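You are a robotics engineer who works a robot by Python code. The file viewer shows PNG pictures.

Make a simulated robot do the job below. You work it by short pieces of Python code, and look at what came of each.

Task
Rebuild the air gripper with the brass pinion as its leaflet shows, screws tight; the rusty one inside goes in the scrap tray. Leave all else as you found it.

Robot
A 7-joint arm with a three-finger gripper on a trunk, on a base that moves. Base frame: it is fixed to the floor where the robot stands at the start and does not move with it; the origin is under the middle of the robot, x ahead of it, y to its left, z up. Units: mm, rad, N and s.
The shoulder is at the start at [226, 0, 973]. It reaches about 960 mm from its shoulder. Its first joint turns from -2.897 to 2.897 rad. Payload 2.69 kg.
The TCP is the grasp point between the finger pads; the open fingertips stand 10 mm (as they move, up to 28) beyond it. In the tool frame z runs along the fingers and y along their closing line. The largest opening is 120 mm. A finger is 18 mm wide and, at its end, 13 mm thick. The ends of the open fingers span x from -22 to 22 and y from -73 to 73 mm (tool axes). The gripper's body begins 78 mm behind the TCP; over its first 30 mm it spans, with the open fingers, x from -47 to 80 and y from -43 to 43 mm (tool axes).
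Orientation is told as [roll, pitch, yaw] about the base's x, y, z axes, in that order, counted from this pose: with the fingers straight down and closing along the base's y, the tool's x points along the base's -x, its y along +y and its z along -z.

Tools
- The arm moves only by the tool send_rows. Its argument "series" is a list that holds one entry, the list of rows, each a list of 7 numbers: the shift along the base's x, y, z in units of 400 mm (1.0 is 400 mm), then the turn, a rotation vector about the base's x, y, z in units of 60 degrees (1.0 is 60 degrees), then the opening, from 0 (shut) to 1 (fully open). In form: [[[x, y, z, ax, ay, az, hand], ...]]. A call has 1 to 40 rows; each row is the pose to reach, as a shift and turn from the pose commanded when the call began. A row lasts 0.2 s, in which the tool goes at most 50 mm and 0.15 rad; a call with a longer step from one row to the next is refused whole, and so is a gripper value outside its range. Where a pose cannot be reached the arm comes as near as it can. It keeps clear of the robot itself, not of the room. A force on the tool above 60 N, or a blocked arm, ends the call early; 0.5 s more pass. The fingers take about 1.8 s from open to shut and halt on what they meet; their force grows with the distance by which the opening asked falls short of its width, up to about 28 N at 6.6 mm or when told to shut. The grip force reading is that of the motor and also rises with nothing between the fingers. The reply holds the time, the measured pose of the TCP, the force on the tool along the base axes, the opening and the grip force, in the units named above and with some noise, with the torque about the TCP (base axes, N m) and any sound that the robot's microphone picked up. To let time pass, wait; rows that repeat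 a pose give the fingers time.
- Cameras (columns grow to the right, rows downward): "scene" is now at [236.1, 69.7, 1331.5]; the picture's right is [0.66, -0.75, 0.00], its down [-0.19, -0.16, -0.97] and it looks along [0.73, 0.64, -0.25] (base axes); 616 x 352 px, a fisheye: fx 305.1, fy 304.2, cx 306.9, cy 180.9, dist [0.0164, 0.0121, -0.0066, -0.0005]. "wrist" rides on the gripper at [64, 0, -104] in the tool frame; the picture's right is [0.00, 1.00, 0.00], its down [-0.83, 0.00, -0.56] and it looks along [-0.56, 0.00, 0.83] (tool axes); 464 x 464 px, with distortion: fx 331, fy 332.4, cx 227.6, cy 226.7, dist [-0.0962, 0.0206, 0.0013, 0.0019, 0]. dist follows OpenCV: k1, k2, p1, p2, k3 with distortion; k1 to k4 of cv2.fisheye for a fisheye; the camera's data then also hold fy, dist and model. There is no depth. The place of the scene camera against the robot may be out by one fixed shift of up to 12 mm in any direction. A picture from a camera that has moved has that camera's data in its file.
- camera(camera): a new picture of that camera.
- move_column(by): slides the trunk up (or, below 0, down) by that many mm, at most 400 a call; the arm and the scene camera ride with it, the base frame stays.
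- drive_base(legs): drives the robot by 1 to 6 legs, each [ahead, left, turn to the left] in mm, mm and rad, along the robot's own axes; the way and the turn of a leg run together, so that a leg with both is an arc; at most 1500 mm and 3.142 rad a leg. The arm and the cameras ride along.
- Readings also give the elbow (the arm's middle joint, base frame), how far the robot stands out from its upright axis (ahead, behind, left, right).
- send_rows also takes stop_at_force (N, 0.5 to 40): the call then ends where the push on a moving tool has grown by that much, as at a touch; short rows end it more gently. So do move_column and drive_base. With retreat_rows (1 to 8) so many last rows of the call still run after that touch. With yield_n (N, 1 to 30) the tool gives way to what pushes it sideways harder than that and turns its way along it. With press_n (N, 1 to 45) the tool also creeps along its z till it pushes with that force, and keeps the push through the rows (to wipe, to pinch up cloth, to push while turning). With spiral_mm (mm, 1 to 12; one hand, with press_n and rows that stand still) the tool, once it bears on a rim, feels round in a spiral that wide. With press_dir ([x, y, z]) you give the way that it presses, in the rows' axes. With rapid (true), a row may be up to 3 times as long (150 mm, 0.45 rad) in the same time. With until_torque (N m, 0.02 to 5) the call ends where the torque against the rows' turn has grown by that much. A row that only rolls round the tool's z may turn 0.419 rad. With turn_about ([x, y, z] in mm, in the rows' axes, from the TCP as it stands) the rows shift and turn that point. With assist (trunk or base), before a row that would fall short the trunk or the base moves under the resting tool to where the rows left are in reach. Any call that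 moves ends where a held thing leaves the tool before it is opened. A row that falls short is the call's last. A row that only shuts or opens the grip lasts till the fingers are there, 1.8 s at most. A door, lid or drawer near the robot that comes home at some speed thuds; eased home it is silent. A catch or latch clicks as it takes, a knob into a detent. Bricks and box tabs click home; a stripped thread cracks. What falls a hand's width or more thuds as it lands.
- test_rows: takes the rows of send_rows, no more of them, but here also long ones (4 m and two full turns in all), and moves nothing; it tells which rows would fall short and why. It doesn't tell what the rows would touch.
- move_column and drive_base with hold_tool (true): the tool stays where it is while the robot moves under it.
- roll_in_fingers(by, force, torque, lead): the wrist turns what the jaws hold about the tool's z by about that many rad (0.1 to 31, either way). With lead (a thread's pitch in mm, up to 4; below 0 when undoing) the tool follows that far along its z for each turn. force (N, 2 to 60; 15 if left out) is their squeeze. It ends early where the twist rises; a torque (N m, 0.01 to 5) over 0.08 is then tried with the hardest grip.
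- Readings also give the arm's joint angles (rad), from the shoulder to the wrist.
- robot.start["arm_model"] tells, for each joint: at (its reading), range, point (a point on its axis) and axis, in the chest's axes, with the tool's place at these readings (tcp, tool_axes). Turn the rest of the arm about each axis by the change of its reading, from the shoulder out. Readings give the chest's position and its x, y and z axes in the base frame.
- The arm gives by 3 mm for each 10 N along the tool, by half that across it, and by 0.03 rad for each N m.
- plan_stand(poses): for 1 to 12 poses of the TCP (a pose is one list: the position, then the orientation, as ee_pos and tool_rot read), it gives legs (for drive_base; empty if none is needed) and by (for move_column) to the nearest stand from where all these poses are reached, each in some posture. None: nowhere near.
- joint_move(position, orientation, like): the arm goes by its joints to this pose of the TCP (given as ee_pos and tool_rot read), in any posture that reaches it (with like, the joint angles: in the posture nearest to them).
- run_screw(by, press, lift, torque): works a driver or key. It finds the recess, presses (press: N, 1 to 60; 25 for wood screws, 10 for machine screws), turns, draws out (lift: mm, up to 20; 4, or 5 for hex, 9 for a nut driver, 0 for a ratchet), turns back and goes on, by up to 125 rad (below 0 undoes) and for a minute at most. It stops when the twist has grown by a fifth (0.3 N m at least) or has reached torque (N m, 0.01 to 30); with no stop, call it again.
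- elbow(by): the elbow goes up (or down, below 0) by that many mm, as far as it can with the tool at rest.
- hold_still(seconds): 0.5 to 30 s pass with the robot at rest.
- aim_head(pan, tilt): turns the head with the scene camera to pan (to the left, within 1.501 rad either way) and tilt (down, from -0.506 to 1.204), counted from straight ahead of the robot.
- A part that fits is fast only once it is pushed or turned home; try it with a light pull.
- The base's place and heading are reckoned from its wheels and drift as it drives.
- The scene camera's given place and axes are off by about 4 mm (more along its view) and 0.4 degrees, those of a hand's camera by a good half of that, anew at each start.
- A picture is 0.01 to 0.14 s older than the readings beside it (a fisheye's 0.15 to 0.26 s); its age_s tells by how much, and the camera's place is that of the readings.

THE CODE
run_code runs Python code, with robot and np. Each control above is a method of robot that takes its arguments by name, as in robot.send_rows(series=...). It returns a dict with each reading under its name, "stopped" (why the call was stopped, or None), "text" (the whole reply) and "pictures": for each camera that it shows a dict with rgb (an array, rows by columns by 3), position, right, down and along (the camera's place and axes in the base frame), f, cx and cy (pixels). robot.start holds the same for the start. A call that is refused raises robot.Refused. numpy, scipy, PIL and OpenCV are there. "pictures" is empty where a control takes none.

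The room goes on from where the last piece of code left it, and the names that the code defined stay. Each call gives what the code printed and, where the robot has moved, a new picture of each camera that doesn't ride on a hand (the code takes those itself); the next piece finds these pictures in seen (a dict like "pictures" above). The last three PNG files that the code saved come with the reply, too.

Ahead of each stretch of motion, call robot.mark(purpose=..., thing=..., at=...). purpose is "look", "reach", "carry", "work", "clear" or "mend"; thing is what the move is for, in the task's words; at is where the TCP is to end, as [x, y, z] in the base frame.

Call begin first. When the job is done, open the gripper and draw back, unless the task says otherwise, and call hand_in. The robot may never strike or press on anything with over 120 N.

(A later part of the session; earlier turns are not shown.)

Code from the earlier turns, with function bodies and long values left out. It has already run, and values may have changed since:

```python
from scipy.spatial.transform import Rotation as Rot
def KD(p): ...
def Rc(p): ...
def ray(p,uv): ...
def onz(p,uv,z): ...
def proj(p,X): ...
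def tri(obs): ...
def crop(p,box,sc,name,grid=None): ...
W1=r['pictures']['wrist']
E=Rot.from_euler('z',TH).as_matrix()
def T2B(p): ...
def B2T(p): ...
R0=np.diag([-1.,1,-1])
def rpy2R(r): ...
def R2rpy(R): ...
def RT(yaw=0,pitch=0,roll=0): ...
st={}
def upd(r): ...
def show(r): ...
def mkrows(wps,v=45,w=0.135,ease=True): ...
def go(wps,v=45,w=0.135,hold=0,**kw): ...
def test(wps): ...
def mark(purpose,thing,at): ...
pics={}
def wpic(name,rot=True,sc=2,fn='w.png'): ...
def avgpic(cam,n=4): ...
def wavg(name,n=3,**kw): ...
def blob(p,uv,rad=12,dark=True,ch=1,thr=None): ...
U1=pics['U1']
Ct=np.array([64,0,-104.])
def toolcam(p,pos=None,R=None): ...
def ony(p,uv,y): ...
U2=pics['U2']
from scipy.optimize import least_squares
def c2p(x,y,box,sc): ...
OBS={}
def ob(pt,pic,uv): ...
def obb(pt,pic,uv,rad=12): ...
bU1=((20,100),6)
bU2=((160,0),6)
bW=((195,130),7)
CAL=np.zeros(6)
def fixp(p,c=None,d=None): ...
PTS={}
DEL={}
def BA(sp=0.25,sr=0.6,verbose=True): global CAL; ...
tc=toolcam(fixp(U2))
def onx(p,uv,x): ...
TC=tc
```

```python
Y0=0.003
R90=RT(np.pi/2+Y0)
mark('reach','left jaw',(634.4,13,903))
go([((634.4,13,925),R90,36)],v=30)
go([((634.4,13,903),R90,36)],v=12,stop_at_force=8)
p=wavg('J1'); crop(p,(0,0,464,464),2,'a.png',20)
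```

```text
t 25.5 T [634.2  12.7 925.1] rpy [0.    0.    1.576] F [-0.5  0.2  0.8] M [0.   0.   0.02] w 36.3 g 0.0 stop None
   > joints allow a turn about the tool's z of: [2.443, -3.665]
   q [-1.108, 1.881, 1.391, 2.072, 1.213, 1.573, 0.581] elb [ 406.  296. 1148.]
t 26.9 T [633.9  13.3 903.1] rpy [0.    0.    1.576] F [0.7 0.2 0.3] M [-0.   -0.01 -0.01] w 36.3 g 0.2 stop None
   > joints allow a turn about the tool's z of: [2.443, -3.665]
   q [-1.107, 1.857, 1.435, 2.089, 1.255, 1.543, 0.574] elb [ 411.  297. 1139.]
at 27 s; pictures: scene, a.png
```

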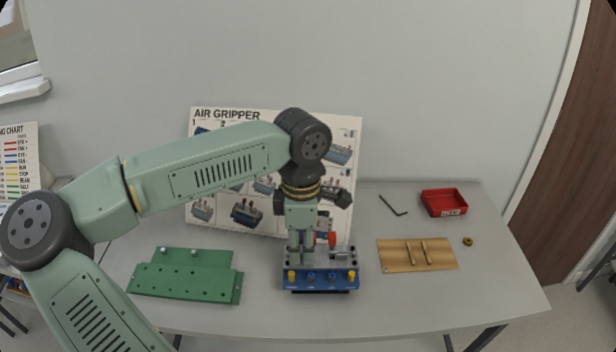

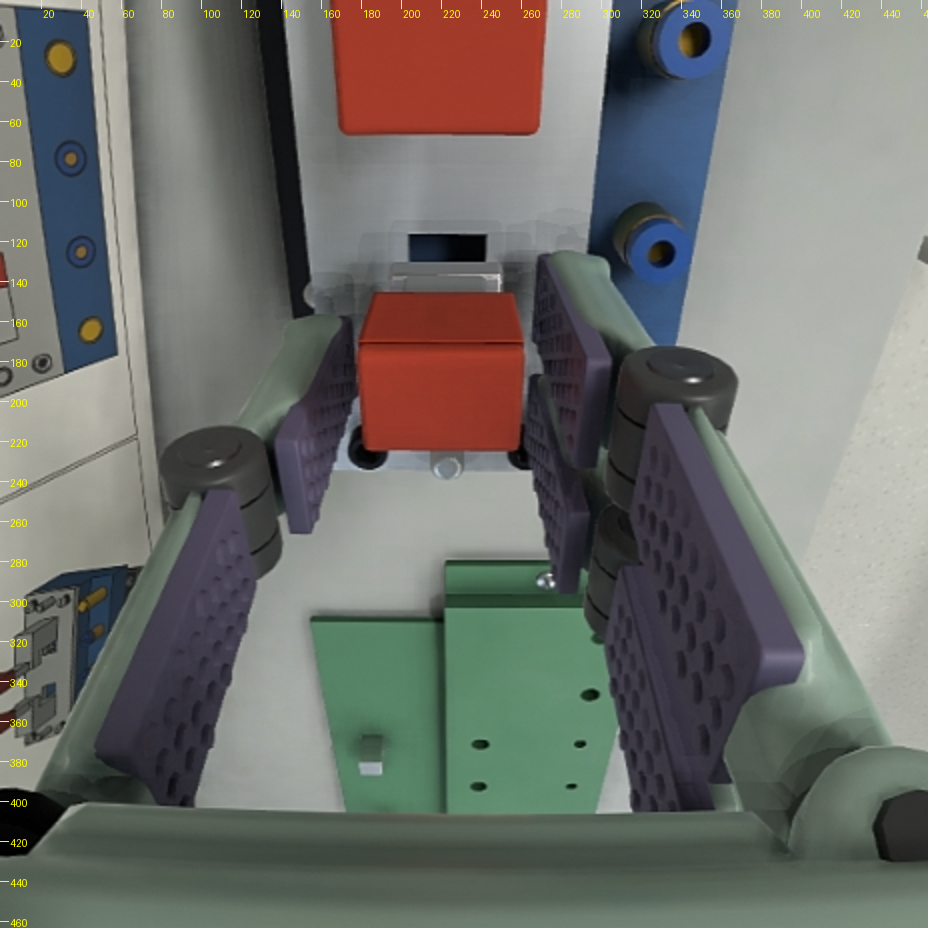

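```python
def grip(mm,**kw):
    r=robot.send_rows(series=[[[0,0,0,0,0,0,mm/120.]]],**kw); st['g']=mm/120.; return show(r)
def here(): return B2T(st['p'])
def rel(d,g=None,R=None,**kw): return go([(here()+np.array(d,float),R,g)],**kw)
LOG={}
grip(0); LOG['jawL_grasp']=(here(),st['R'].copy())
mark('work','left jaw',here()+[0,0,25])
rel((0,0,8),v=4,stop_at_force=30)
p=wavg('J2',1); crop(p,(0,0,464,464),2,'a.png',20)
```

```text
t 27.8 T [633.8  13.2 903.1] rpy [0.002 0.    1.576] F [-0.3  0.6  0.2] M [ 0.01 -0.04  0.  ] w 20.2 g 27.9 stop None
   > mean force: [-0.37, 0.0, 0.21]
   > joints allow a turn about the tool's z of: [2.443, -3.665]
   q [-1.107, 1.857, 1.435, 2.089, 1.255, 1.543, 0.574] elb [ 411.  297. 1139.]
t 29.0 T [633.7  12.5 911.2] rpy [0.    0.    1.576] F [-0.2  0.4 -0.3] M [-0.03 -0.    0.  ] w 20.2 g 28.0 stop None
   > joints allow a turn about the tool's z of: [2.443, -3.665]
   q [-1.105, 1.868, 1.419, 2.082, 1.239, 1.555, 0.576] elb [ 410.  295. 1141.]
at 29 s; pictures: scene, a.png
```

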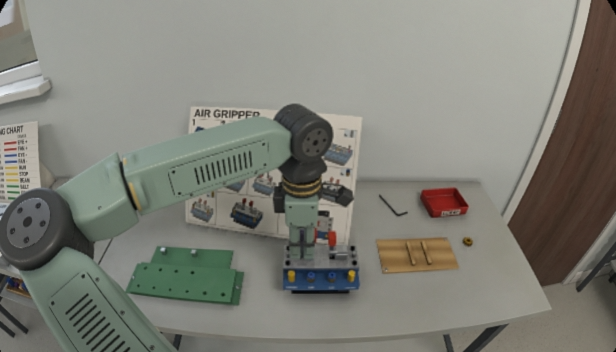

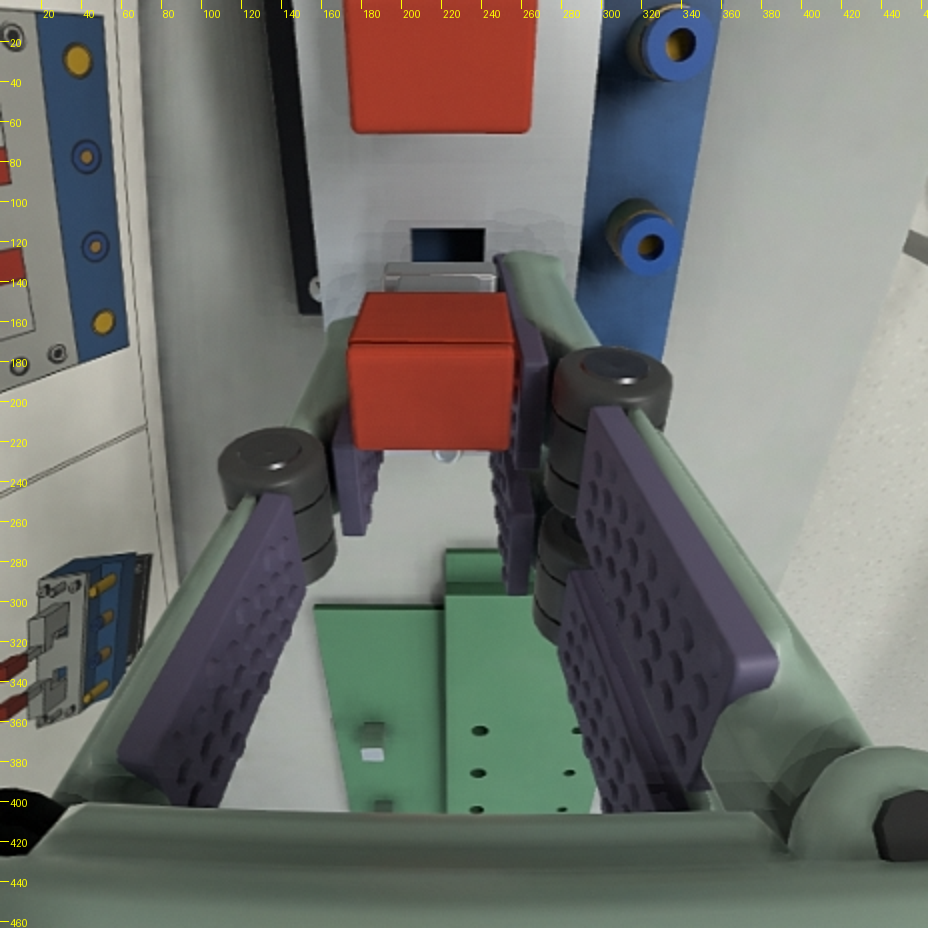

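```python
def onzt(p,uv,z):
    d=ray(p,uv); o=p['position']; return o+d*(z-o[2])/d[2]
crop(pics['J1'],(160,110,280,240),7,'b.png',10);crop(pics['J2'],(160,110,280,240),7,'c.png',10)
mark('carry','left jaw',(672.8,343,865))
go([((633.8,13,930),R90,None),((640,60,955),R90,None),((668,290,930),R90,None),((672.5,343,880),R90,None)],v=[15,35,48,35])
p=wavg('J3'); crop(p,(0,0,464,464),2,'a.png',20)
```

```text
t 32.2 T [674.2 343.6 879.4] rpy [0.001 0.    1.573] F [ 0.3  0.2 -0.1] M [ 0.01 -0.03 -0.01] w 20.2 g 28.3 stop None
   > joints allow a turn about the tool's z of: [1.396, -4.538]
   q [-1.417, 1.705, 1.496, 1.531, 1.438, 1.651, 1.449] elb [ 313.  352. 1081.]
at 32 s; pictures: scene, b.png, c.png, a.png
```

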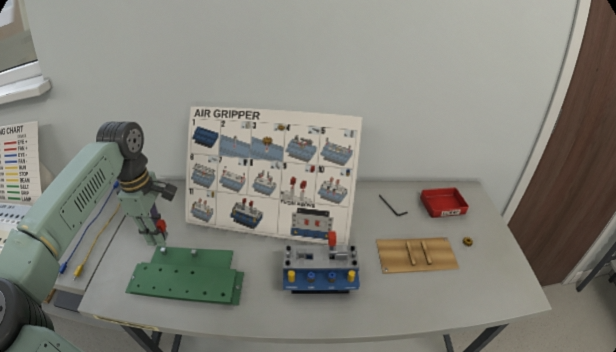

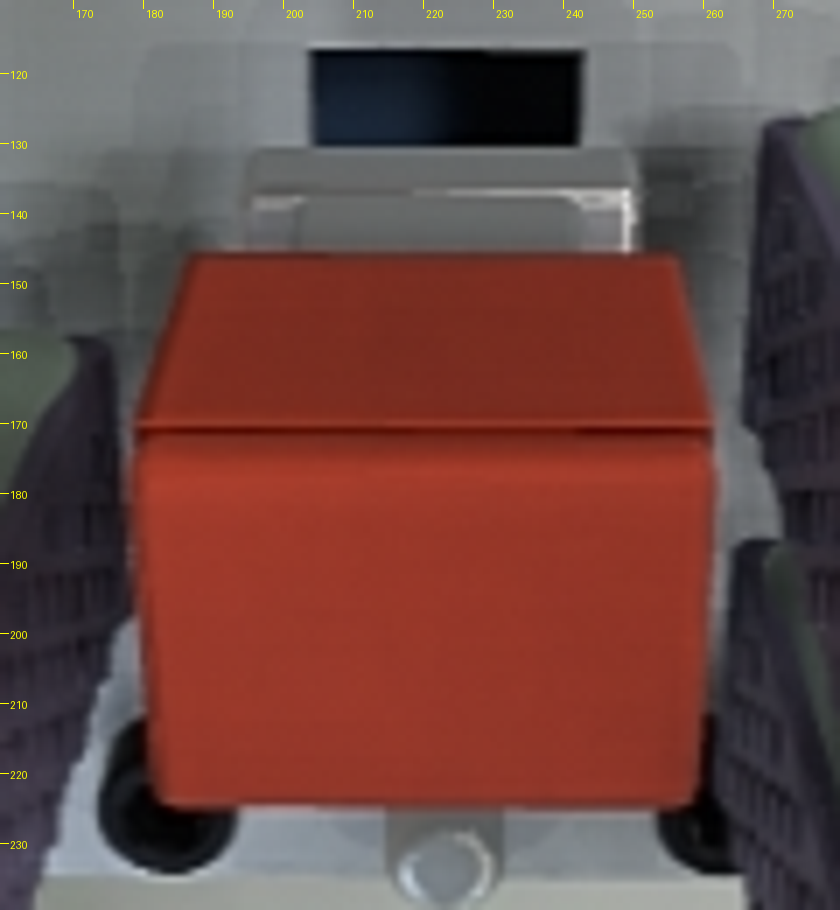

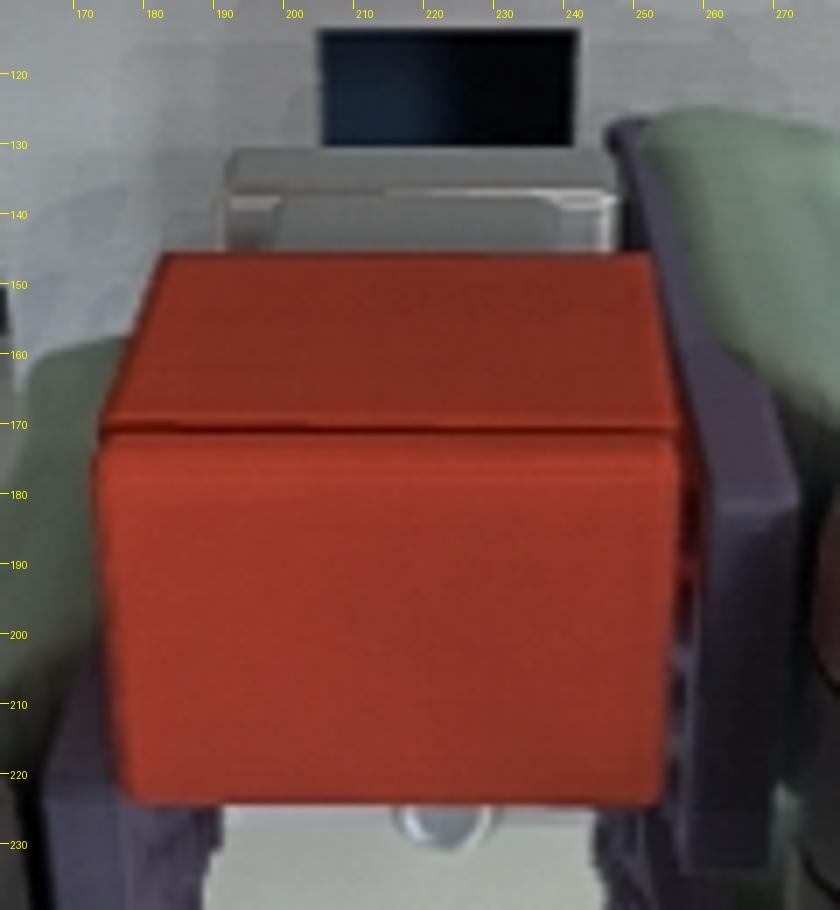

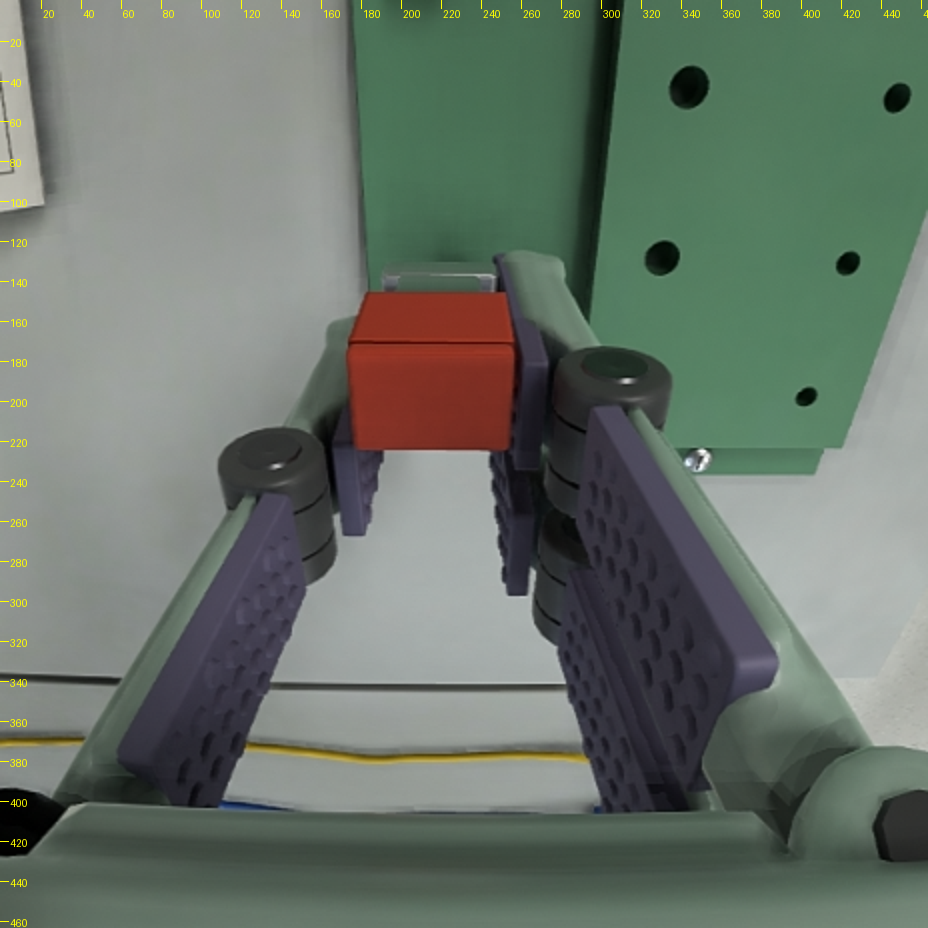

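```python
for n,uv,rd in [('hb3',(343.5,43),15),('hb4',(330,128),14),('hf3',(448,48),12),('hf4',(423,130),11),('hf5',(402,197),9)]: obb(n,'J3',uv,rd)
for n,uv,rd in [('hb2',(239.5,371),7),('hb3',(238.5,392),7),('hf2',(289.5,371),6),('hf3',(285,392),6)]: obb(n,'J1',uv,rd)
bJ=((160,110),7)
for n,xy in dict(slotL=(585,48),dowL=(444,869),padL_FL=(708,808),padL_BL=(150,810)).items(): ob(n,'J1',c2p(*xy,*bJ))
ob('fit1','J1',(328.7,126));ob('fit2','J1',(346.3,19.3))
for k in ['padL_FL','padL_BL']: OBS[k].pop('J1')
BA()
for n in PTS: print(n,PTS[n])
TC=toolcam(fixp(pics['J3'])); print(TC['position'])
for nm,a,b in [('J1',(240,147),(635,147)),('J2',(233,148),(613,148))]:
    pass
zt=903.1-895
for nm,a,b in [('J1',(245,192),(635,190)),('J2',(222,192),(618,190))]:
    A=onzt(TC,c2p(*a,*bJ),zt);B=onzt(TC,c2p(*b,*bJ),zt); print(nm,A,B,(A+B)/2)
```

```text
CAL [ 2.87  2.66  3.36 -0.75  0.07  2.2 ] sd [0.29 1.42 2.38 1.18 1.02 1.11]
G1 rms 0.11 [ 0.27  0.01  0.19  0.01 -0.39  0.15] []
G2 rms 0.09 [-0.1  -0.38 -0.15 -0.49  0.15 -0.02] []
J1 rms 0.11 [-0.06 -0.27 -0.23 -0.54 -0.09  0.12] []
J3 rms 0.08 [-0.11  0.3   0.1   0.28  0.18 -0.16] []
U1 rms 0.15 [-0.2  -0.06 -0.05 -0.17  0.26  0.09] []
U2 rms 0.2 [ 0.15 -0.02 -0.06  0.06 -0.15 -0.11] []
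W1 rms 0.21 [ 0.07  0.51  0.2   0.9  -0.19 -0.04] []
hf1 [569.08 214.44 815.41]
hf2 [569.   254.2  815.74]
hf3 [568.92 293.78 816.08]
hf4 [568.84 333.44 816.05]
hf5 [568.82 372.93 816.39]
hb2 [618.63 254.22 815.71]
hb3 [618.53 293.89 815.83]
hb4 [618.46 333.52 815.9 ]
hb5 [618.26 373.14 816.22]
hf0 [569.22 174.66 814.89]
post1 [673.28 264.22 822.91]
post2 [673.17 343.63 823.13]
fit1 [589.85  -5.09 867.32]
fit2 [589.76 -45.12 867.77]
dowL [634.47  40.91 880.96]
covFL [605.48  49.96 868.91]
covBL [663.46  50.05 869.11]
padL_FL [624.69   0.96 933.02]
padL_BL [644.55   0.47 934.77]
padL_BR [644.86 -13.54 933.86]
padL_FR [624.98 -13.53 932.88]
slotL [626.47  -8.94 869.05]
jawL_FL [624.72  24.95 896.  ]
jawL_BL [644.27  25.26 895.87]
padR_BL [644.77 -36.72 934.6 ]
padR_BR [644.91 -50.94 933.89]
covFR [606.07 -99.84 868.61]
scrFL [615.61  40.86 873.55]
scrBL [653.42  40.89 873.59]
[  60.73    2.67 -101.88]
J1 [23.91 -8.29  8.1 ] [24.06 10.71  8.1 ] [23.98  1.21  8.1 ]
J2 [23.92 -9.41  8.1 ] [24.05  9.88  8.1 ] [23.98  0.24  8.1 ]
at 32 s; pictures: none, as the robot has not moved
```

```python
r=robot.camera(camera='wrist'); print(r['text'],r['taken'])
print(toolcam(r['pictures']['wrist'])['position'], toolcam(pics['J3'])['position'])
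show(robot.hold_still(seconds=0.5))
r=robot.camera(camera='wrist'); t_=toolcam(r['pictures']['wrist']);print({k:t_[k].round(4).tolist() for k in ('position','right','down','along')})
```

```text
taken 
[  64.79   -0.23 -103.2 ] [  64.79   -0.23 -103.2 ]
t 32.7 T [674.2 343.5 879.6] rpy [0.    0.001 1.575] F [-0.  -0.4 -0.9] M [0.01 0.01 0.  ] w 20.2 g 27.7 stop None
   > mean force: [0.01, -0.15, -0.04]
   q [-1.417, 1.705, 1.496, 1.532, 1.438, 1.651, 1.449] elb [ 313.  352. 1081.]
{'position': [64.993, -0.1686, -103.1351], 'right': [0.0051, 1.0, -0.0009], 'down': [-0.8312, 0.0038, -0.5559], 'along': [-0.5561, 0.0036, 0.8312]}
at 33 s; pictures: scene
```

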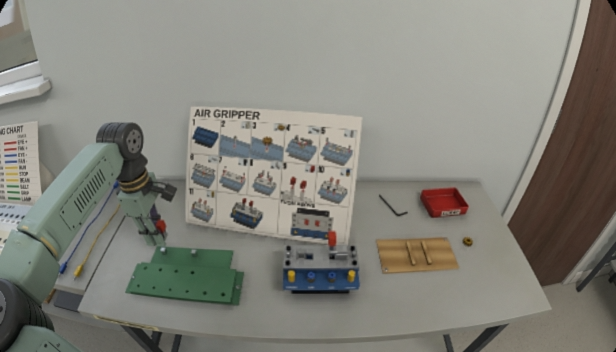

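```python
EE=dict(W1=(566.9,-78,1052.5),L1=(736.6,1.8,999.7),L2=(746.5,173.1,975.4),G1=(599.1,311.5,900),G2=(600.3,196.7,920),U1=(588.7,46.9,990.4),U2=(631.3,7.5,984.6),J1=(633.9,13.3,903.1),J2=(633.7,12.5,911.2),J3=(674.2,343.5,879.5))
Mrep=np.array([[0.0049,1.0,-0.001],[-0.8314,0.0036,-0.5557],[-0.5557,0.0037,0.8314]]).T
U_,_,V_=np.linalg.svd(Mrep);Mrep=U_@V_
def toolR(p):
    R=Rc(p);U_,_,V_=np.linalg.svd(R);return U_@V_@Mrep.T
for k,e in EE.items():
    p=pics[k];R=toolR(p); d=p['position']-R@Ct-T2B(e)
    print(k,'T',d@E,'tool',R.T@d, np.array2string(Rot.from_matrix(E.T@R@R0).as_euler('xyz'),precision=4))
```

```text
W1 T [ 2.45 -1.51 -1.36] tool [-2.44 -1.52  1.37] [-0.0017 -0.0006  0.0067]
L1 T [ 1.   -1.11 -0.26] tool [-0.74 -1.    0.86] [ 0.0043 -0.6315 -0.106 ]
L2 T [ 0.4  -1.29 -1.69] tool [ 0.59 -1.23  1.68] [-0.0114 -0.6356 -0.0904]
G1 T [ 0.02 -1.93 -1.93] tool [-0.24 -1.91  1.92] [-0.0062  0.1087 -0.0058]
G2 T [-0.81 -0.18 -1.37] tool [ 0.68 -0.19  1.44] [ 0.0066  0.0981 -0.0032]
U1 T [ 0.61 -1.   -0.78] tool [-0.67 -1.    0.71] [-0.0019  0.0982  0.0069]
U2 T [ 0.76  0.15 -0.03] tool [-0.15 -0.76  0.03] [-0.0026  0.0005  1.5671]
J1 T [ 2.19  0.87 -0.23] tool [-0.87 -2.19  0.24] [-0.0007 -0.001   1.5743]
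J2 T [ 1.68  0.43 -0.82] tool [-0.42 -1.69  0.82] [-0.0005 -0.0013  1.5752]
J3 T [ 0.16 -0.79 -0.97] tool [ 0.79 -0.16  0.97] [0.0002 0.0011 1.5746]
at 33 s; pictures: none, as the robot has not moved
```

```python
RP=dict(W1=(-0.001,0.001,0.005),G1=(-0.006,0.108,-0.004),G2=(0.008,0.098,-0.003),U1=(-0.002,0.097,0.007),U2=(-0.002,-0.001,1.566),J1=(0,0,1.576),J3=(0.0005,0.0005,1.574))
keep=dict(pics); keepCAL=CAL.copy()
print('camera poses, loose'); BA(sp=1.5,sr=1.5)
for k in RP:
    p=dict(pics[k]); R=RT(RP[k][2],RP[k][1],RP[k][0]); p['position']=T2B(EE[k])+R@Ct; p['right'],p['down'],p['along']=(R@Mrep).T; pics[k]=p
print('ee poses, loose'); BA(sp=1.5,sr=1.5)
print('ee poses'); BA()
for n in PTS: print(n,PTS[n])
picsEE=dict(pics); pics.update(keep)
```

```text
camera poses, loose
CAL [ 2.48  2.98  1.7  -0.75 -0.16  1.26] sd [0.9  1.68 2.42 2.19 2.15 2.86]
G1 rms 0.07 [ 0.2   0.31  0.67  0.01 -0.15  0.61] []
G2 rms 0.07 [ 0.09 -0.66  0.09 -0.17  0.02  0.13] []
J1 rms 0.09 [-0.42 -0.51 -0.74 -0.65 -0.13  0.26] []
J3 rms 0.07 [-0.4   0.63  0.43  0.24  0.14 -0.23] []
U1 rms 0.15 [ 0.08 -0.06 -0.31 -0.42 -0.14  0.13] []
U2 rms 0.18 [-0.16 -0.27 -0.38  0.06  0.1  -0.03] []
W1 rms 0.2 [ 0.62  0.54  0.25  0.64 -0.1  -0.93] []
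ee poses, loose
CAL [ 1.83  2.77  2.01 -0.76 -1.91  3.69] sd [0.9  1.69 2.47 2.18 2.22 3.  ]
G1 rms 0.06 [ 0.33  0.08 -0.13  0.03  0.02 -0.1 ] []
G2 rms 0.08 [-1.12 -0.16 -0.22 -0.15  0.23  0.52] []
J1 rms 0.1 [ 0.12  0.23 -0.27  0.33 -0.06 -0.97] []
J3 rms 0.06 [-0.35  0.21  0.43  0.19  0.13  0.03] []
U1 rms 0.15 [-0.11 -0.05 -0.19 -0.28  0.13 -0.13] []
U2 rms 0.18 [-0.65 -0.51  0.38 -0.64 -0.03  0.96] []
W1 rms 0.19 [ 2.05  0.2   0.01  0.46 -0.55 -0.63] []
ee poses
CAL [ 2.27  0.07  7.23 -1.29 -2.12  5.39] sd [0.32 1.81 3.09 1.18 1.06 1.2 ]
G1 rms 0.07 [ 0.44  0.04  0.02  0.03 -0.39  0.02] []
G2 rms 0.12 [-1.07 -0.11 -0.08 -0.19  0.64  0.3 ] []
J1 rms 0.13 [ 0.27  0.34 -0.08  0.25 -0.29 -0.68] []
J3 rms 0.1 [ 0.06  0.03  0.08  0.07  0.01 -0.02] []
U1 rms 0.15 [-0.34  0.01 -0.15 -0.1   0.5   0.04] []
U2 rms 0.19 [-0.39 -0.43  0.09 -0.37  0.39  0.61] []
W1 rms 0.2 [ 0.75  0.07  0.12  0.22 -0.87 -0.34] []
hf1 [568.83 214.81 811.18]
hf2 [568.86 254.8  811.27]
hf3 [568.9  294.78 811.43]
hf4 [568.94 334.74 811.39]
hf5 [568.97 374.62 811.57]
hb2 [618.78 254.67 811.26]
hb3 [618.83 294.71 811.28]
hb4 [618.9  334.63 811.31]
hb5 [618.89 374.74 811.42]
hf0 [568.77 174.85 811.08]
post1 [673.92 264.59 818.5 ]
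post2 [674.16 344.77 818.53]
fit1 [588.89  -5.04 862.61]
fit2 [588.66 -45.2  863.09]
dowL [633.81  40.93 876.32]
covFL [604.78  50.16 864.15]
covBL [662.94  49.97 864.42]
padL_FL [623.91   0.85 928.32]
padL_BL [643.83   0.27 930.13]
padL_BR [644.06 -13.8  929.26]
padL_FR [624.15 -13.71 928.17]
slotL [625.6   -9.04 864.3 ]
jawL_FL [624.01  24.97 891.26]
jawL_BL [643.62  25.18 891.17]
padR_BL [643.86 -37.03 930.05]
padR_BR [643.92 -51.27 929.38]
covFR [ 604.73 -100.3   863.68]
scrFL [614.91  40.99 868.79]
scrBL [652.83  40.83 868.89]
at 33 s; pictures: none, as the robot has not moved
```

```python
pics.update(picsEE)
def wavg(name,n=3):
    p=avgpic('wrist',n); p['campos']=p['position']; p['ee']=here(); Rt=st['R']
    # orientation: mean of the reading and the camera's own
    Rm=Rot.from_matrix(np.array([Rt,toolR(p)])).mean().as_matrix()
    p['position']=st['p']+Rm@Ct; p['right'],p['down'],p['along']=(Rm@Mrep).T; p['Rt']=Rm; p['pt']=st['p'].copy(); pics[name]=p; return p
def TCam():
    p=dict(pics['J3']); p['position']=Ct.copy(); p['right'],p['down'],p['along']=Mrep.T; return fixp(p)
mark('carry','left jaw',(673.9,344,839))
go([((673.9,344,860),R90,None)],v=15)
go([((673.9,344,836),R90,None)],v=4,stop_at_force=5)
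```

```text
t 33.9 T [672.6 344.1 860.4] rpy [0.    0.001 1.575] F [-0.5  0.3 -0.7] M [-0.03 -0.   -0.01] w 20.2 g 27.8 stop None
   > joints allow a turn about the tool's z of: [1.396, -4.538]
   q [-1.419, 1.681, 1.518, 1.541, 1.463, 1.627, 1.445] elb [ 308.  351. 1072.]
t 35.3 T [675.7 344.8 855.9] rpy [0.002 0.001 1.572] F [-0.3 -0.6 -0.1] M [-0.03  0.02 -0.01] w 20.2 g 27.6 stop stopped in row 5: the force on the tool changed by as much as was asked; the commanded pose now lies on the row's line, as far along as the tool got
   > joints allow a turn about the tool's z of: [1.396, -4.538]
   > stopped in row 5: the force on the tool changed by as much as was asked; the commanded pose now lies on the row's line, as far along as the tool got
   q [-1.417, 1.676, 1.525, 1.539, 1.466, 1.62, 1.449] elb [ 315.  356. 1068.]
at 35 s; pictures: scene
```

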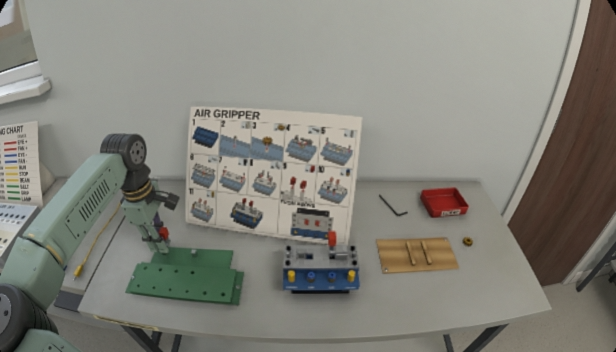

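```python
go([((674.1,344.1,856.2),R90,None)],v=2)
rel((0,0,-18),v=3,stop_at_force=5)
```

```text
t 35.7 T [672.5 344.7 855.2] rpy [ 0.    -0.001  1.577] F [ 0.4 -0.4 -0.8] M [ 0.02 -0.05 -0.05] w 20.2 g 28.2 stop None
   > joints allow a turn about the tool's z of: [1.571, -4.538]
   q [-1.424, 1.676, 1.524, 1.55, 1.468, 1.618, 1.443] elb [ 312.  353. 1070.]
t 38.1 T [672.8 343.5 839.7] rpy [0.    0.    1.574] F [0.3 1.9 0.9] M [0.02 0.   0.04] w 20.2 g 27.9 stop stopped in row 9: the force on the tool changed by as much as was asked; the commanded pose now lies on the row's line, as far along as the tool got
   > joints allow a turn about the tool's z of: [1.571, -4.538]
   > stopped in row 9: the force on the tool changed by as much as was asked; the commanded pose now lies on the row's line, as far along as the tool got
   q [-1.426, 1.656, 1.545, 1.555, 1.485, 1.599, 1.442] elb [ 311.  354. 1061.]
at 38 s; pictures: scene
```

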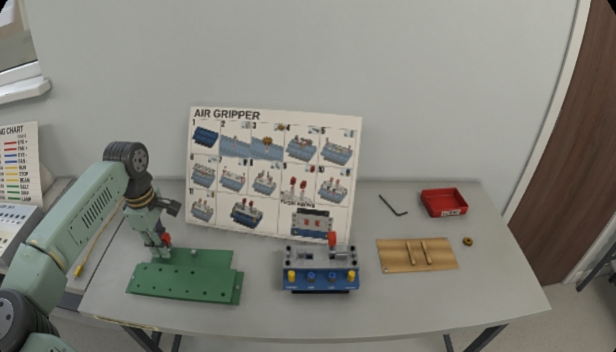

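```python
LOG['jawL_park']=(here(),st['R'].copy())
mark('clear','left jaw',(672.8,343,900))
grip(36)
mark('reach','right jaw',(633.7,-63.5,903))
go([((672.8,343.5,880),R90,None),((665,290,940),R90,None),((636,20,985),R90,None),((633.7,-63.5,975),R90,None)],v=[25,45,48,35])
p=wavg('U3'); crop(p,(0,0,464,464),2.5,'a.png',20)
```

```text
t 38.8 T [672.7 343.3 839.8] rpy [0.    0.    1.574] F [-0.5 -0.  -0.2] M [-0.04  0.03  0.  ] w 36.8 g 0.0 stop None
   > mean force: [0.05, 0.21, -0.02]
   > joints allow a turn about the tool's z of: [1.571, -4.538]
   q [-1.426, 1.656, 1.545, 1.559, 1.485, 1.599, 1.438] elb [ 311.  354. 1061.]
t 42.2 T [633.1 -64.5 973.8] rpy [ 0.001 -0.001  1.576] F [ 0.4 -0.5 -0.5] M [0.01 0.01 0.03] w 36.8 g 0.0 stop None
   > joints allow a turn about the tool's z of: [2.618, -3.491]
   q [-0.913, 1.939, 1.314, 2.0, 1.131, 1.637, 0.424] elb [ 452.  248. 1169.]
at 42 s; pictures: scene, a.png
```

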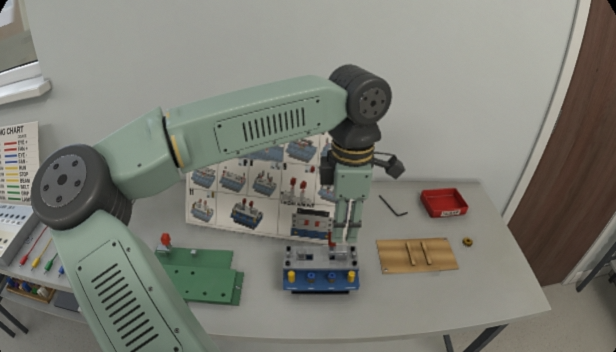

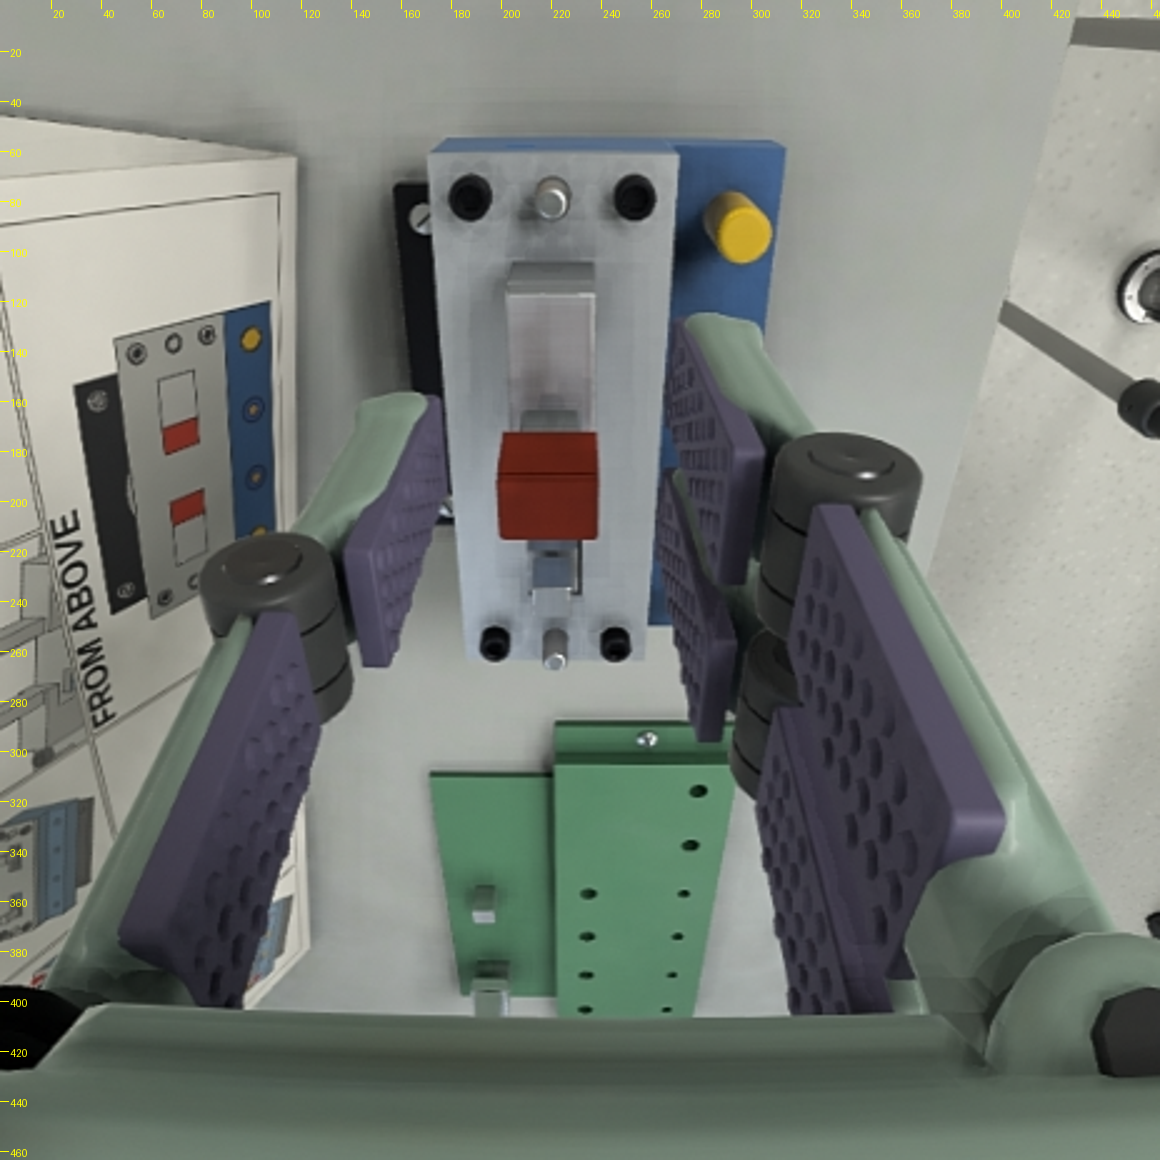

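```python
go([((633.5,-63.6,920),R90,None)],v=30)
go([((633.5,-63.6,903),R90,None)],v=12,stop_at_force=8)
p=wavg('J4',2)
grip(0); LOG['jawR_grasp']=(here(),st['R'].copy())
mark('work','right jaw',here()+[0,0,25])
rel((0,0,22),v=5,stop_at_force=25)
p=wavg('J5',2); crop(pics['J4'],(130,80,330,280),5,'a.png',20); crop(p,(130,80,330,280),5,'b.png',20)
```

```text
t 43.4 T [634.  -62.3 921.7] rpy [0.002 0.    1.565] F [0.2 0.2 0.6] M [-0.03 -0.03  0.02] w 36.8 g 0.1 stop None
   > joints allow a turn about the tool's z of: [2.618, -3.491]
   q [-0.915, 1.878, 1.408, 2.063, 1.223, 1.564, 0.41] elb [ 461.  255. 1148.]
t 44.8 T [633.5 -63.5 902.8] rpy [-0.001 -0.001  1.575] F [-0.7 -0.8  0.5] M [ 0.03 -0.02  0.03] w 36.8 g 0.1 stop None
   > joints allow a turn about the tool's z of: [2.618, -3.491]
   q [-0.911, 1.861, 1.443, 2.08, 1.257, 1.538, 0.391] elb [ 464.  254. 1141.]
t 45.5 T [633.8 -63.4 902.7] rpy [-0.001 -0.001  1.575] F [ 1.1 -0.4  0.2] M [-0.04 -0.01 -0.01] w 20.2 g 26.8 stop None
   > mean force: [0.43, 0.49, 0.22]
   > joints allow a turn about the tool's z of: [2.618, -3.491]
   q [-0.911, 1.861, 1.443, 2.08, 1.257, 1.538, 0.391] elb [ 464.  254. 1141.]
t 47.2 T [632.3 -64.  924.9] rpy [-0.001 -0.001  1.575] F [-0.9 -0.  -0.4] M [0.01 0.01 0.01] w 20.2 g 27.8 stop None
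   > joints allow a turn about the tool's z of: [2.618, -3.491]
   q [-0.913, 1.885, 1.401, 2.059, 1.216, 1.567, 0.401] elb [ 463.  254. 1145.]
at 47 s; pictures: scene, a.png, b.png
```

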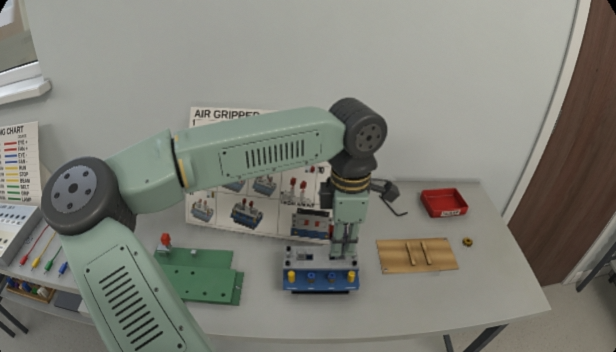

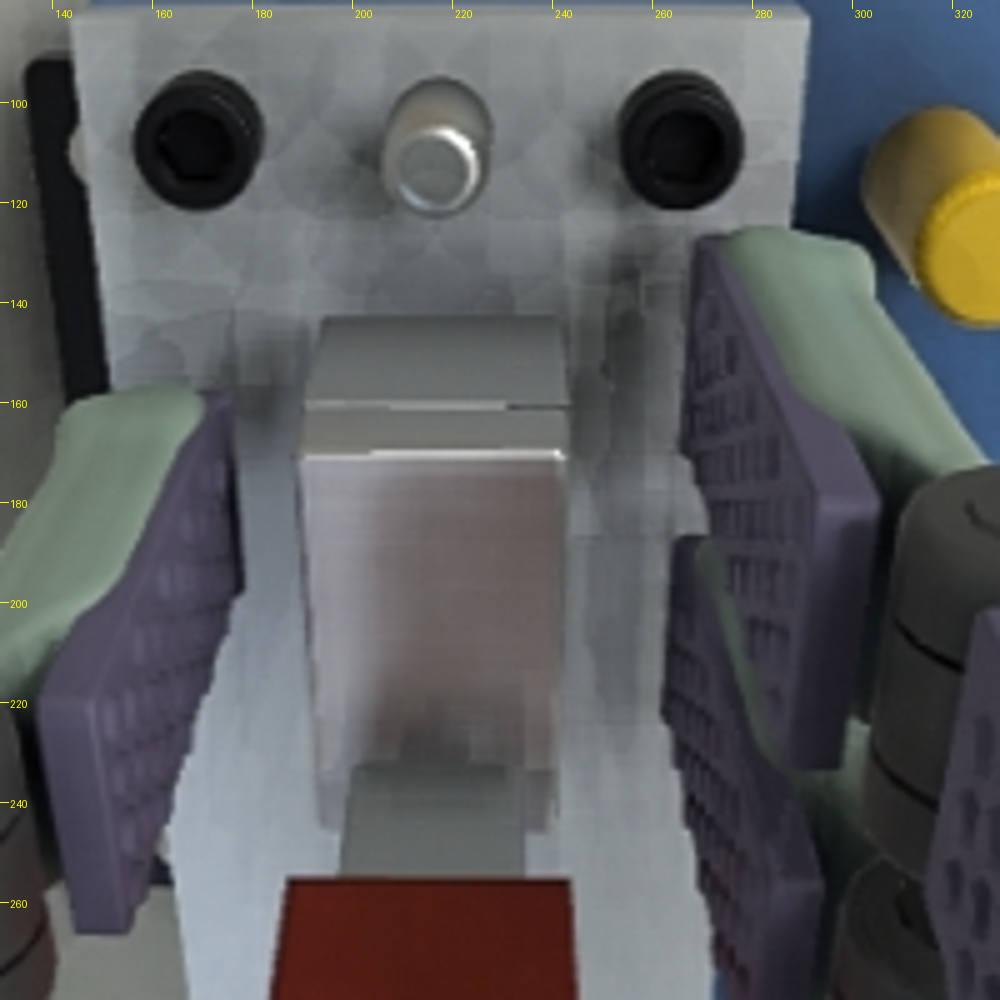

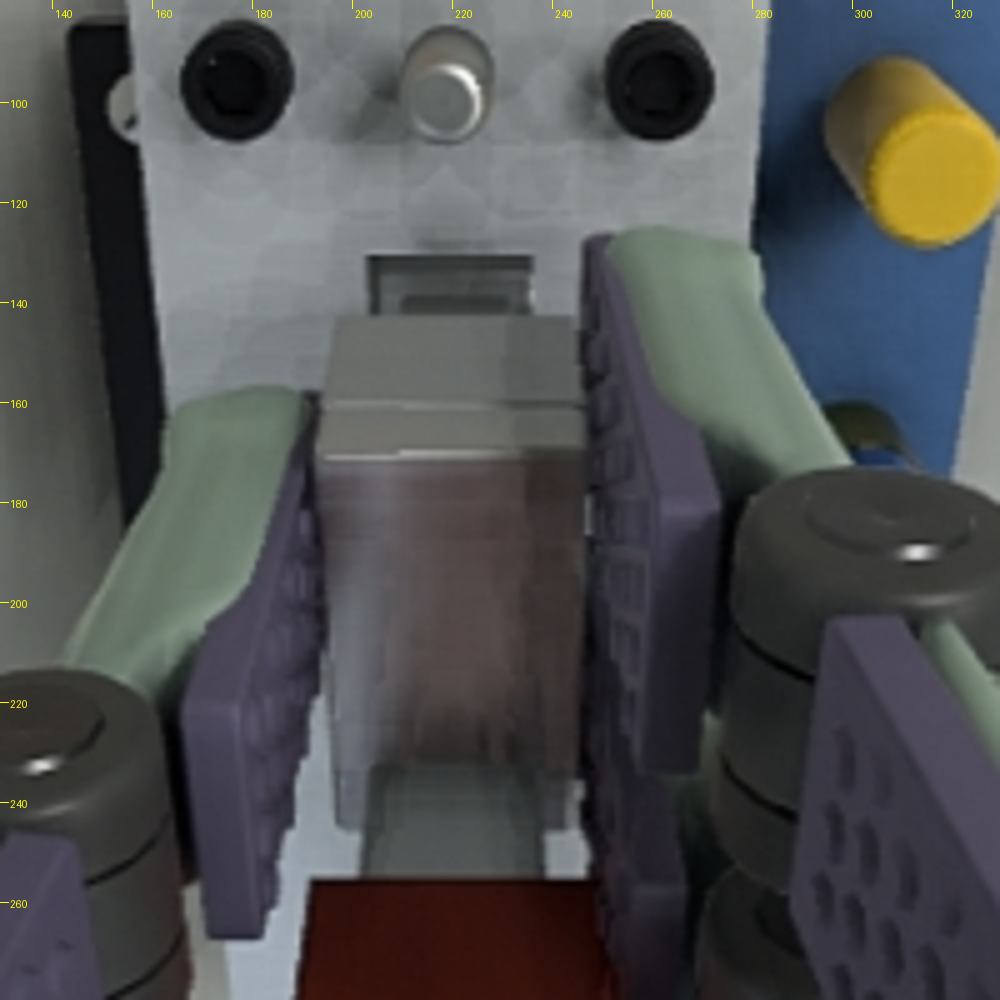

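```python
for k in ['U3','J4','J5']:
    p=pics[k]; print(k,p['ee'],(p['campos']-p['position'])@E)
U3=pics['U3']
crop(U3,(160,45,320,275),5,'a.png',10)
crop(U3,(160,280,320,410),7,'b.png',10)
```

```text
U3 [633.11 -64.48 973.8 ] [ 0.95  0.5  -2.27]
J4 [633.54 -63.46 902.8 ] [ 0.73  0.48 -1.56]
J5 [632.31 -64.01 924.9 ] [ 0.97  1.25 -1.87]
at 47 s; pictures: a.png, b.png
```

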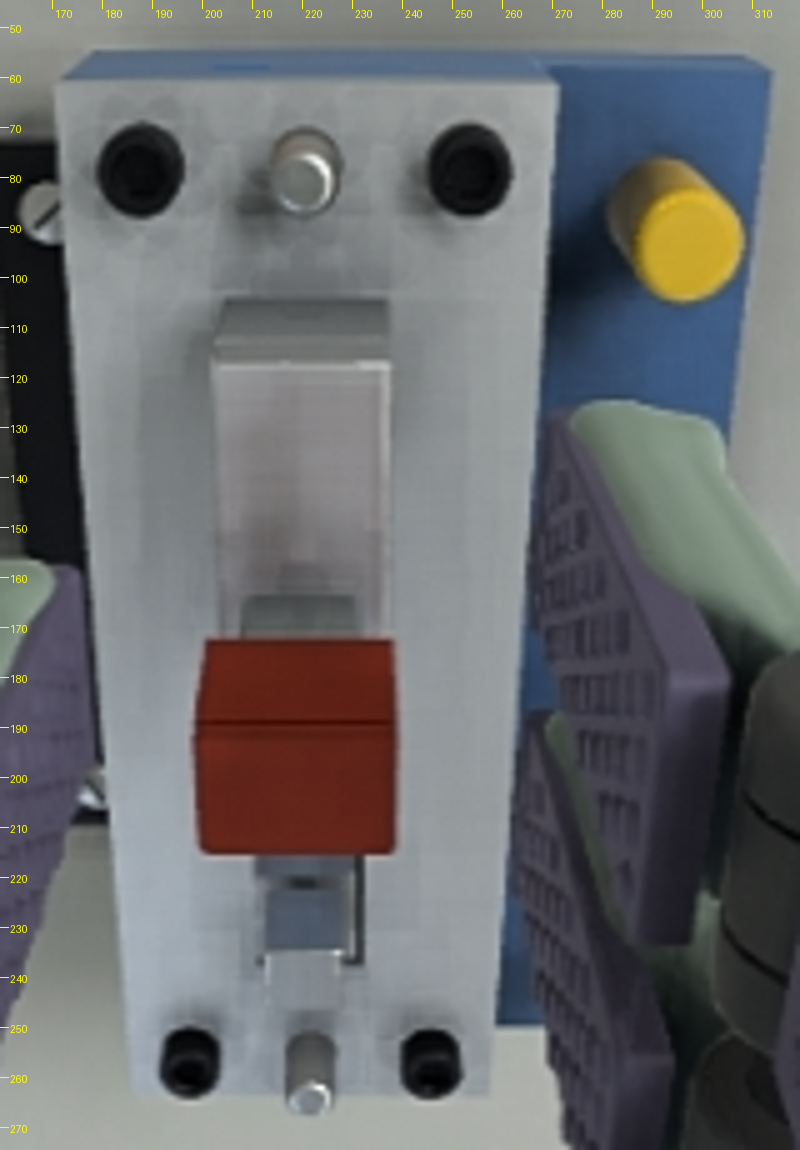

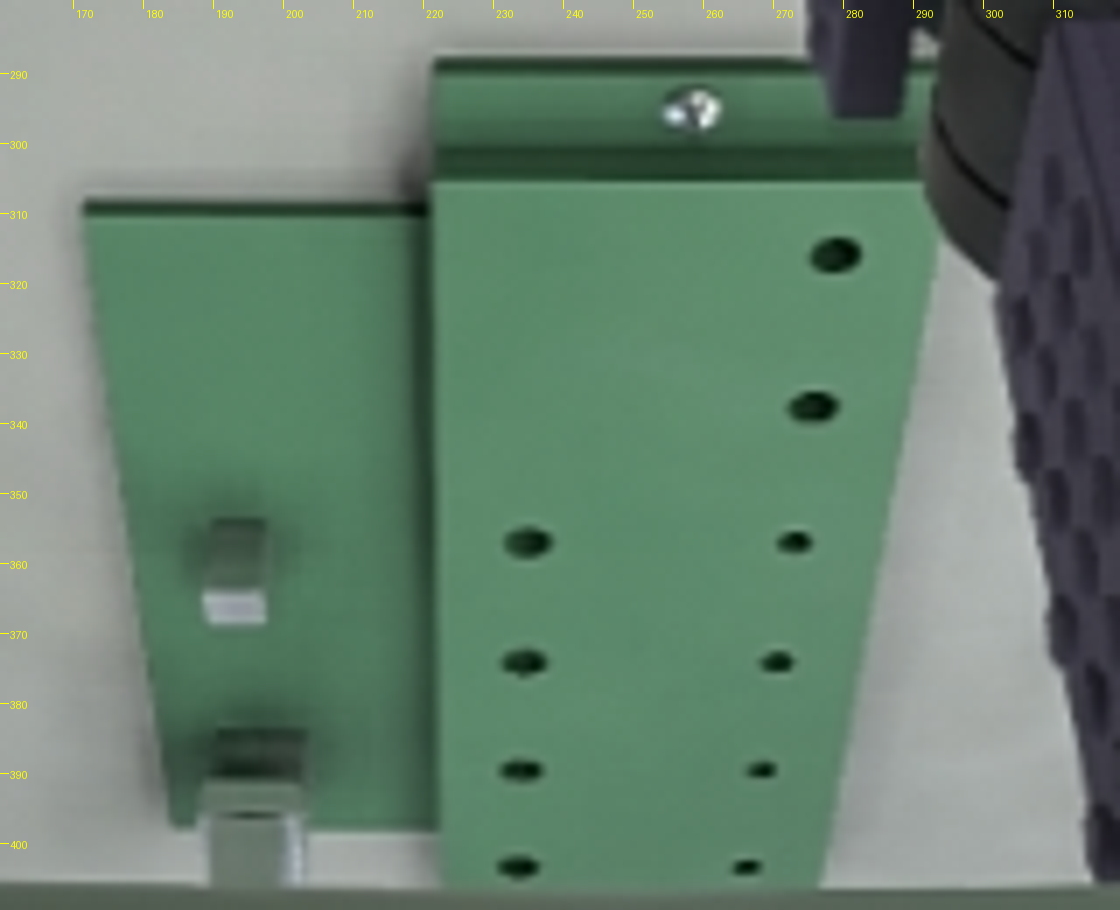

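```python
b3=((160,45),5); b4=((130,80),5)
for n,xy in dict(dowR=(304,182),dowL=(311,1098),covFR=(559,84),covBR=(53,80),covFL=(490,1096),covBL=(131,1095),scrFL=(431,1073),scrBL=(190,1072),scrFR=(471,175),scrBR=(140,175)).items(): ob(n,'U3',c2p(*xy,*b3))
for n,xy in dict(dowR=(433,170),covFR=(809,16),covBR=(70,15),scrFR=(684,150),scrBR=(195,151)).items(): ob(n,'J4',c2p(*xy,*b4))
for n,xy in dict(dowR=(444,101),scrFR=(662,87),scrBR=(234,87)).items(): ob(n,'J5',c2p(*xy,*b4))
for n,xy in dict(dowR=(106,301),scrFR=(107,143),scrBR=(112,410),covBR=(47,462)).items(): ob(n,'W1',c2p(*xy,*bW))
for i,uv in enumerate([(278.5,315.5),(275.5,337.5),(273,357),(270.5,374),(268,389.5)]): obb(f'hf{i}','U3',uv,6 if i<2 else 5)
for i,uv in enumerate([(235,357),(234.3,374),(234,389.5)]): obb(f'hb{i+2}','U3',uv,6)
ob('post1','U3',c2p(234,607,(160,280),7))
for k in RP: pics[k]['campos']=keep[k]['position']
BA(sp=1.5,sr=1.0)
for k in DEL:
    p=pics[k]; print(k,'fit-ee',DEL[k][:3]@E,'cam-ee',(p['campos']-p['position'])@E)
for n in PTS: print(n,PTS[n])
```

```text
CAL [ 2.13  2.83  2.14 -0.85 -1.85  3.06] sd [0.82 1.69 2.5  1.86 1.88 2.66]
G1 rms 0.06 [ 0.23 -0.09  0.02  0.02 -0.01 -0.05] []
G2 rms 0.1 [-1.22 -0.23 -0.06 -0.08  0.09  0.39] []
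J1 rms 0.12 [ 0.48  0.67 -0.11  0.22 -0.01 -0.66] []
J3 rms 0.07 [-0.27  0.35  0.56  0.12  0.05  0.05] []
J4 rms 0.14 [-0.8  -0.93  0.12 -0.03  0.04 -0.21] []
J5 rms 0.04 [ 0.32  0.24 -0.51  0.01 -0.02  0.01] []
U1 rms 0.15 [-0.02 -0.08  0.08 -0.16  0.08  0.16] []
U2 rms 0.18 [-0.32 -0.06  0.48 -0.68 -0.07  1.14] []
U3 rms 0.15 [-0.37 -0.38 -0.7   0.18  0.04 -0.75] []
W1 rms 0.2 [ 2.38  0.5   0.11  0.26 -0.32 -0.12] []
G1 fit-ee [ 0.19 -0.15  0.02] cam-ee [ 0.1  -1.81 -1.89]
G2 fit-ee [-1.23  0.15 -0.06] cam-ee [-0.8  -0.02 -1.36]
U1 fit-ee [-0.05 -0.07  0.08] cam-ee [ 0.74 -1.   -0.71]
U2 fit-ee [-0.33  0.04  0.48] cam-ee [0.76 0.3  0.06]
W1 fit-ee [ 2.42 -0.26  0.11] cam-ee [ 2.29 -1.55 -1.46]
J1 fit-ee [ 0.66  0.49 -0.11] cam-ee [ 2.    0.77 -0.3 ]
J3 fit-ee [-0.15  0.42  0.56] cam-ee [ 0.17 -0.73 -0.93]
J4 fit-ee [-1.05 -0.64  0.12] cam-ee [ 0.73  0.48 -1.56]
J5 fit-ee [ 0.38  0.13 -0.51] cam-ee [ 0.97  1.25 -1.87]
U3 fit-ee [-0.47 -0.25 -0.7 ] cam-ee [ 0.95  0.5  -2.27]
hf1 [568.75 214.4  816.74]
hf2 [568.69 254.45 816.8 ]
hf3 [568.62 294.44 816.94]
hf4 [568.56 334.5  816.88]
hf5 [568.56 374.44 817.13]
hb2 [618.66 254.44 816.82]
hb3 [618.66 294.49 816.76]
hb4 [618.65 334.52 816.87]
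hb5 [618.5  374.61 817.  ]
hf0 [568.76 174.41 816.72]
post1 [673.8  264.51 824.1 ]
post2 [673.81 344.73 824.2 ]
fit1 [589.38  -5.51 868.43]
fit2 [589.26 -45.66 868.97]
dowL [634.2  40.6 882. ]
covFL [605.14  49.73 870.09]
covBL [663.45  49.76 870.14]
padL_FL [624.33   0.53 934.4 ]
padL_BL [644.24  -0.01 936.19]
padL_BR [644.51 -14.07 935.34]
padL_FR [624.59 -14.04 934.21]
slotL [626.1   -9.43 870.28]
jawL_FL [624.4   24.61 897.28]
jawL_BL [644.01  24.88 897.17]
padR_BL [644.36 -37.3  936.16]
padR_BR [644.46 -51.55 935.5 ]
covFR [ 605.37 -100.73  869.84]
scrFL [615.26  40.58 875.05]
scrBL [653.16  40.52 875.11]
dowR [634.54 -91.51 881.26]
covBR [ 663.21 -101.08  871.24]
scrFR [615.22 -91.48 875.12]
scrBR [653.5  -91.36 874.95]
at 47 s; pictures: none, as the robot has not moved
```

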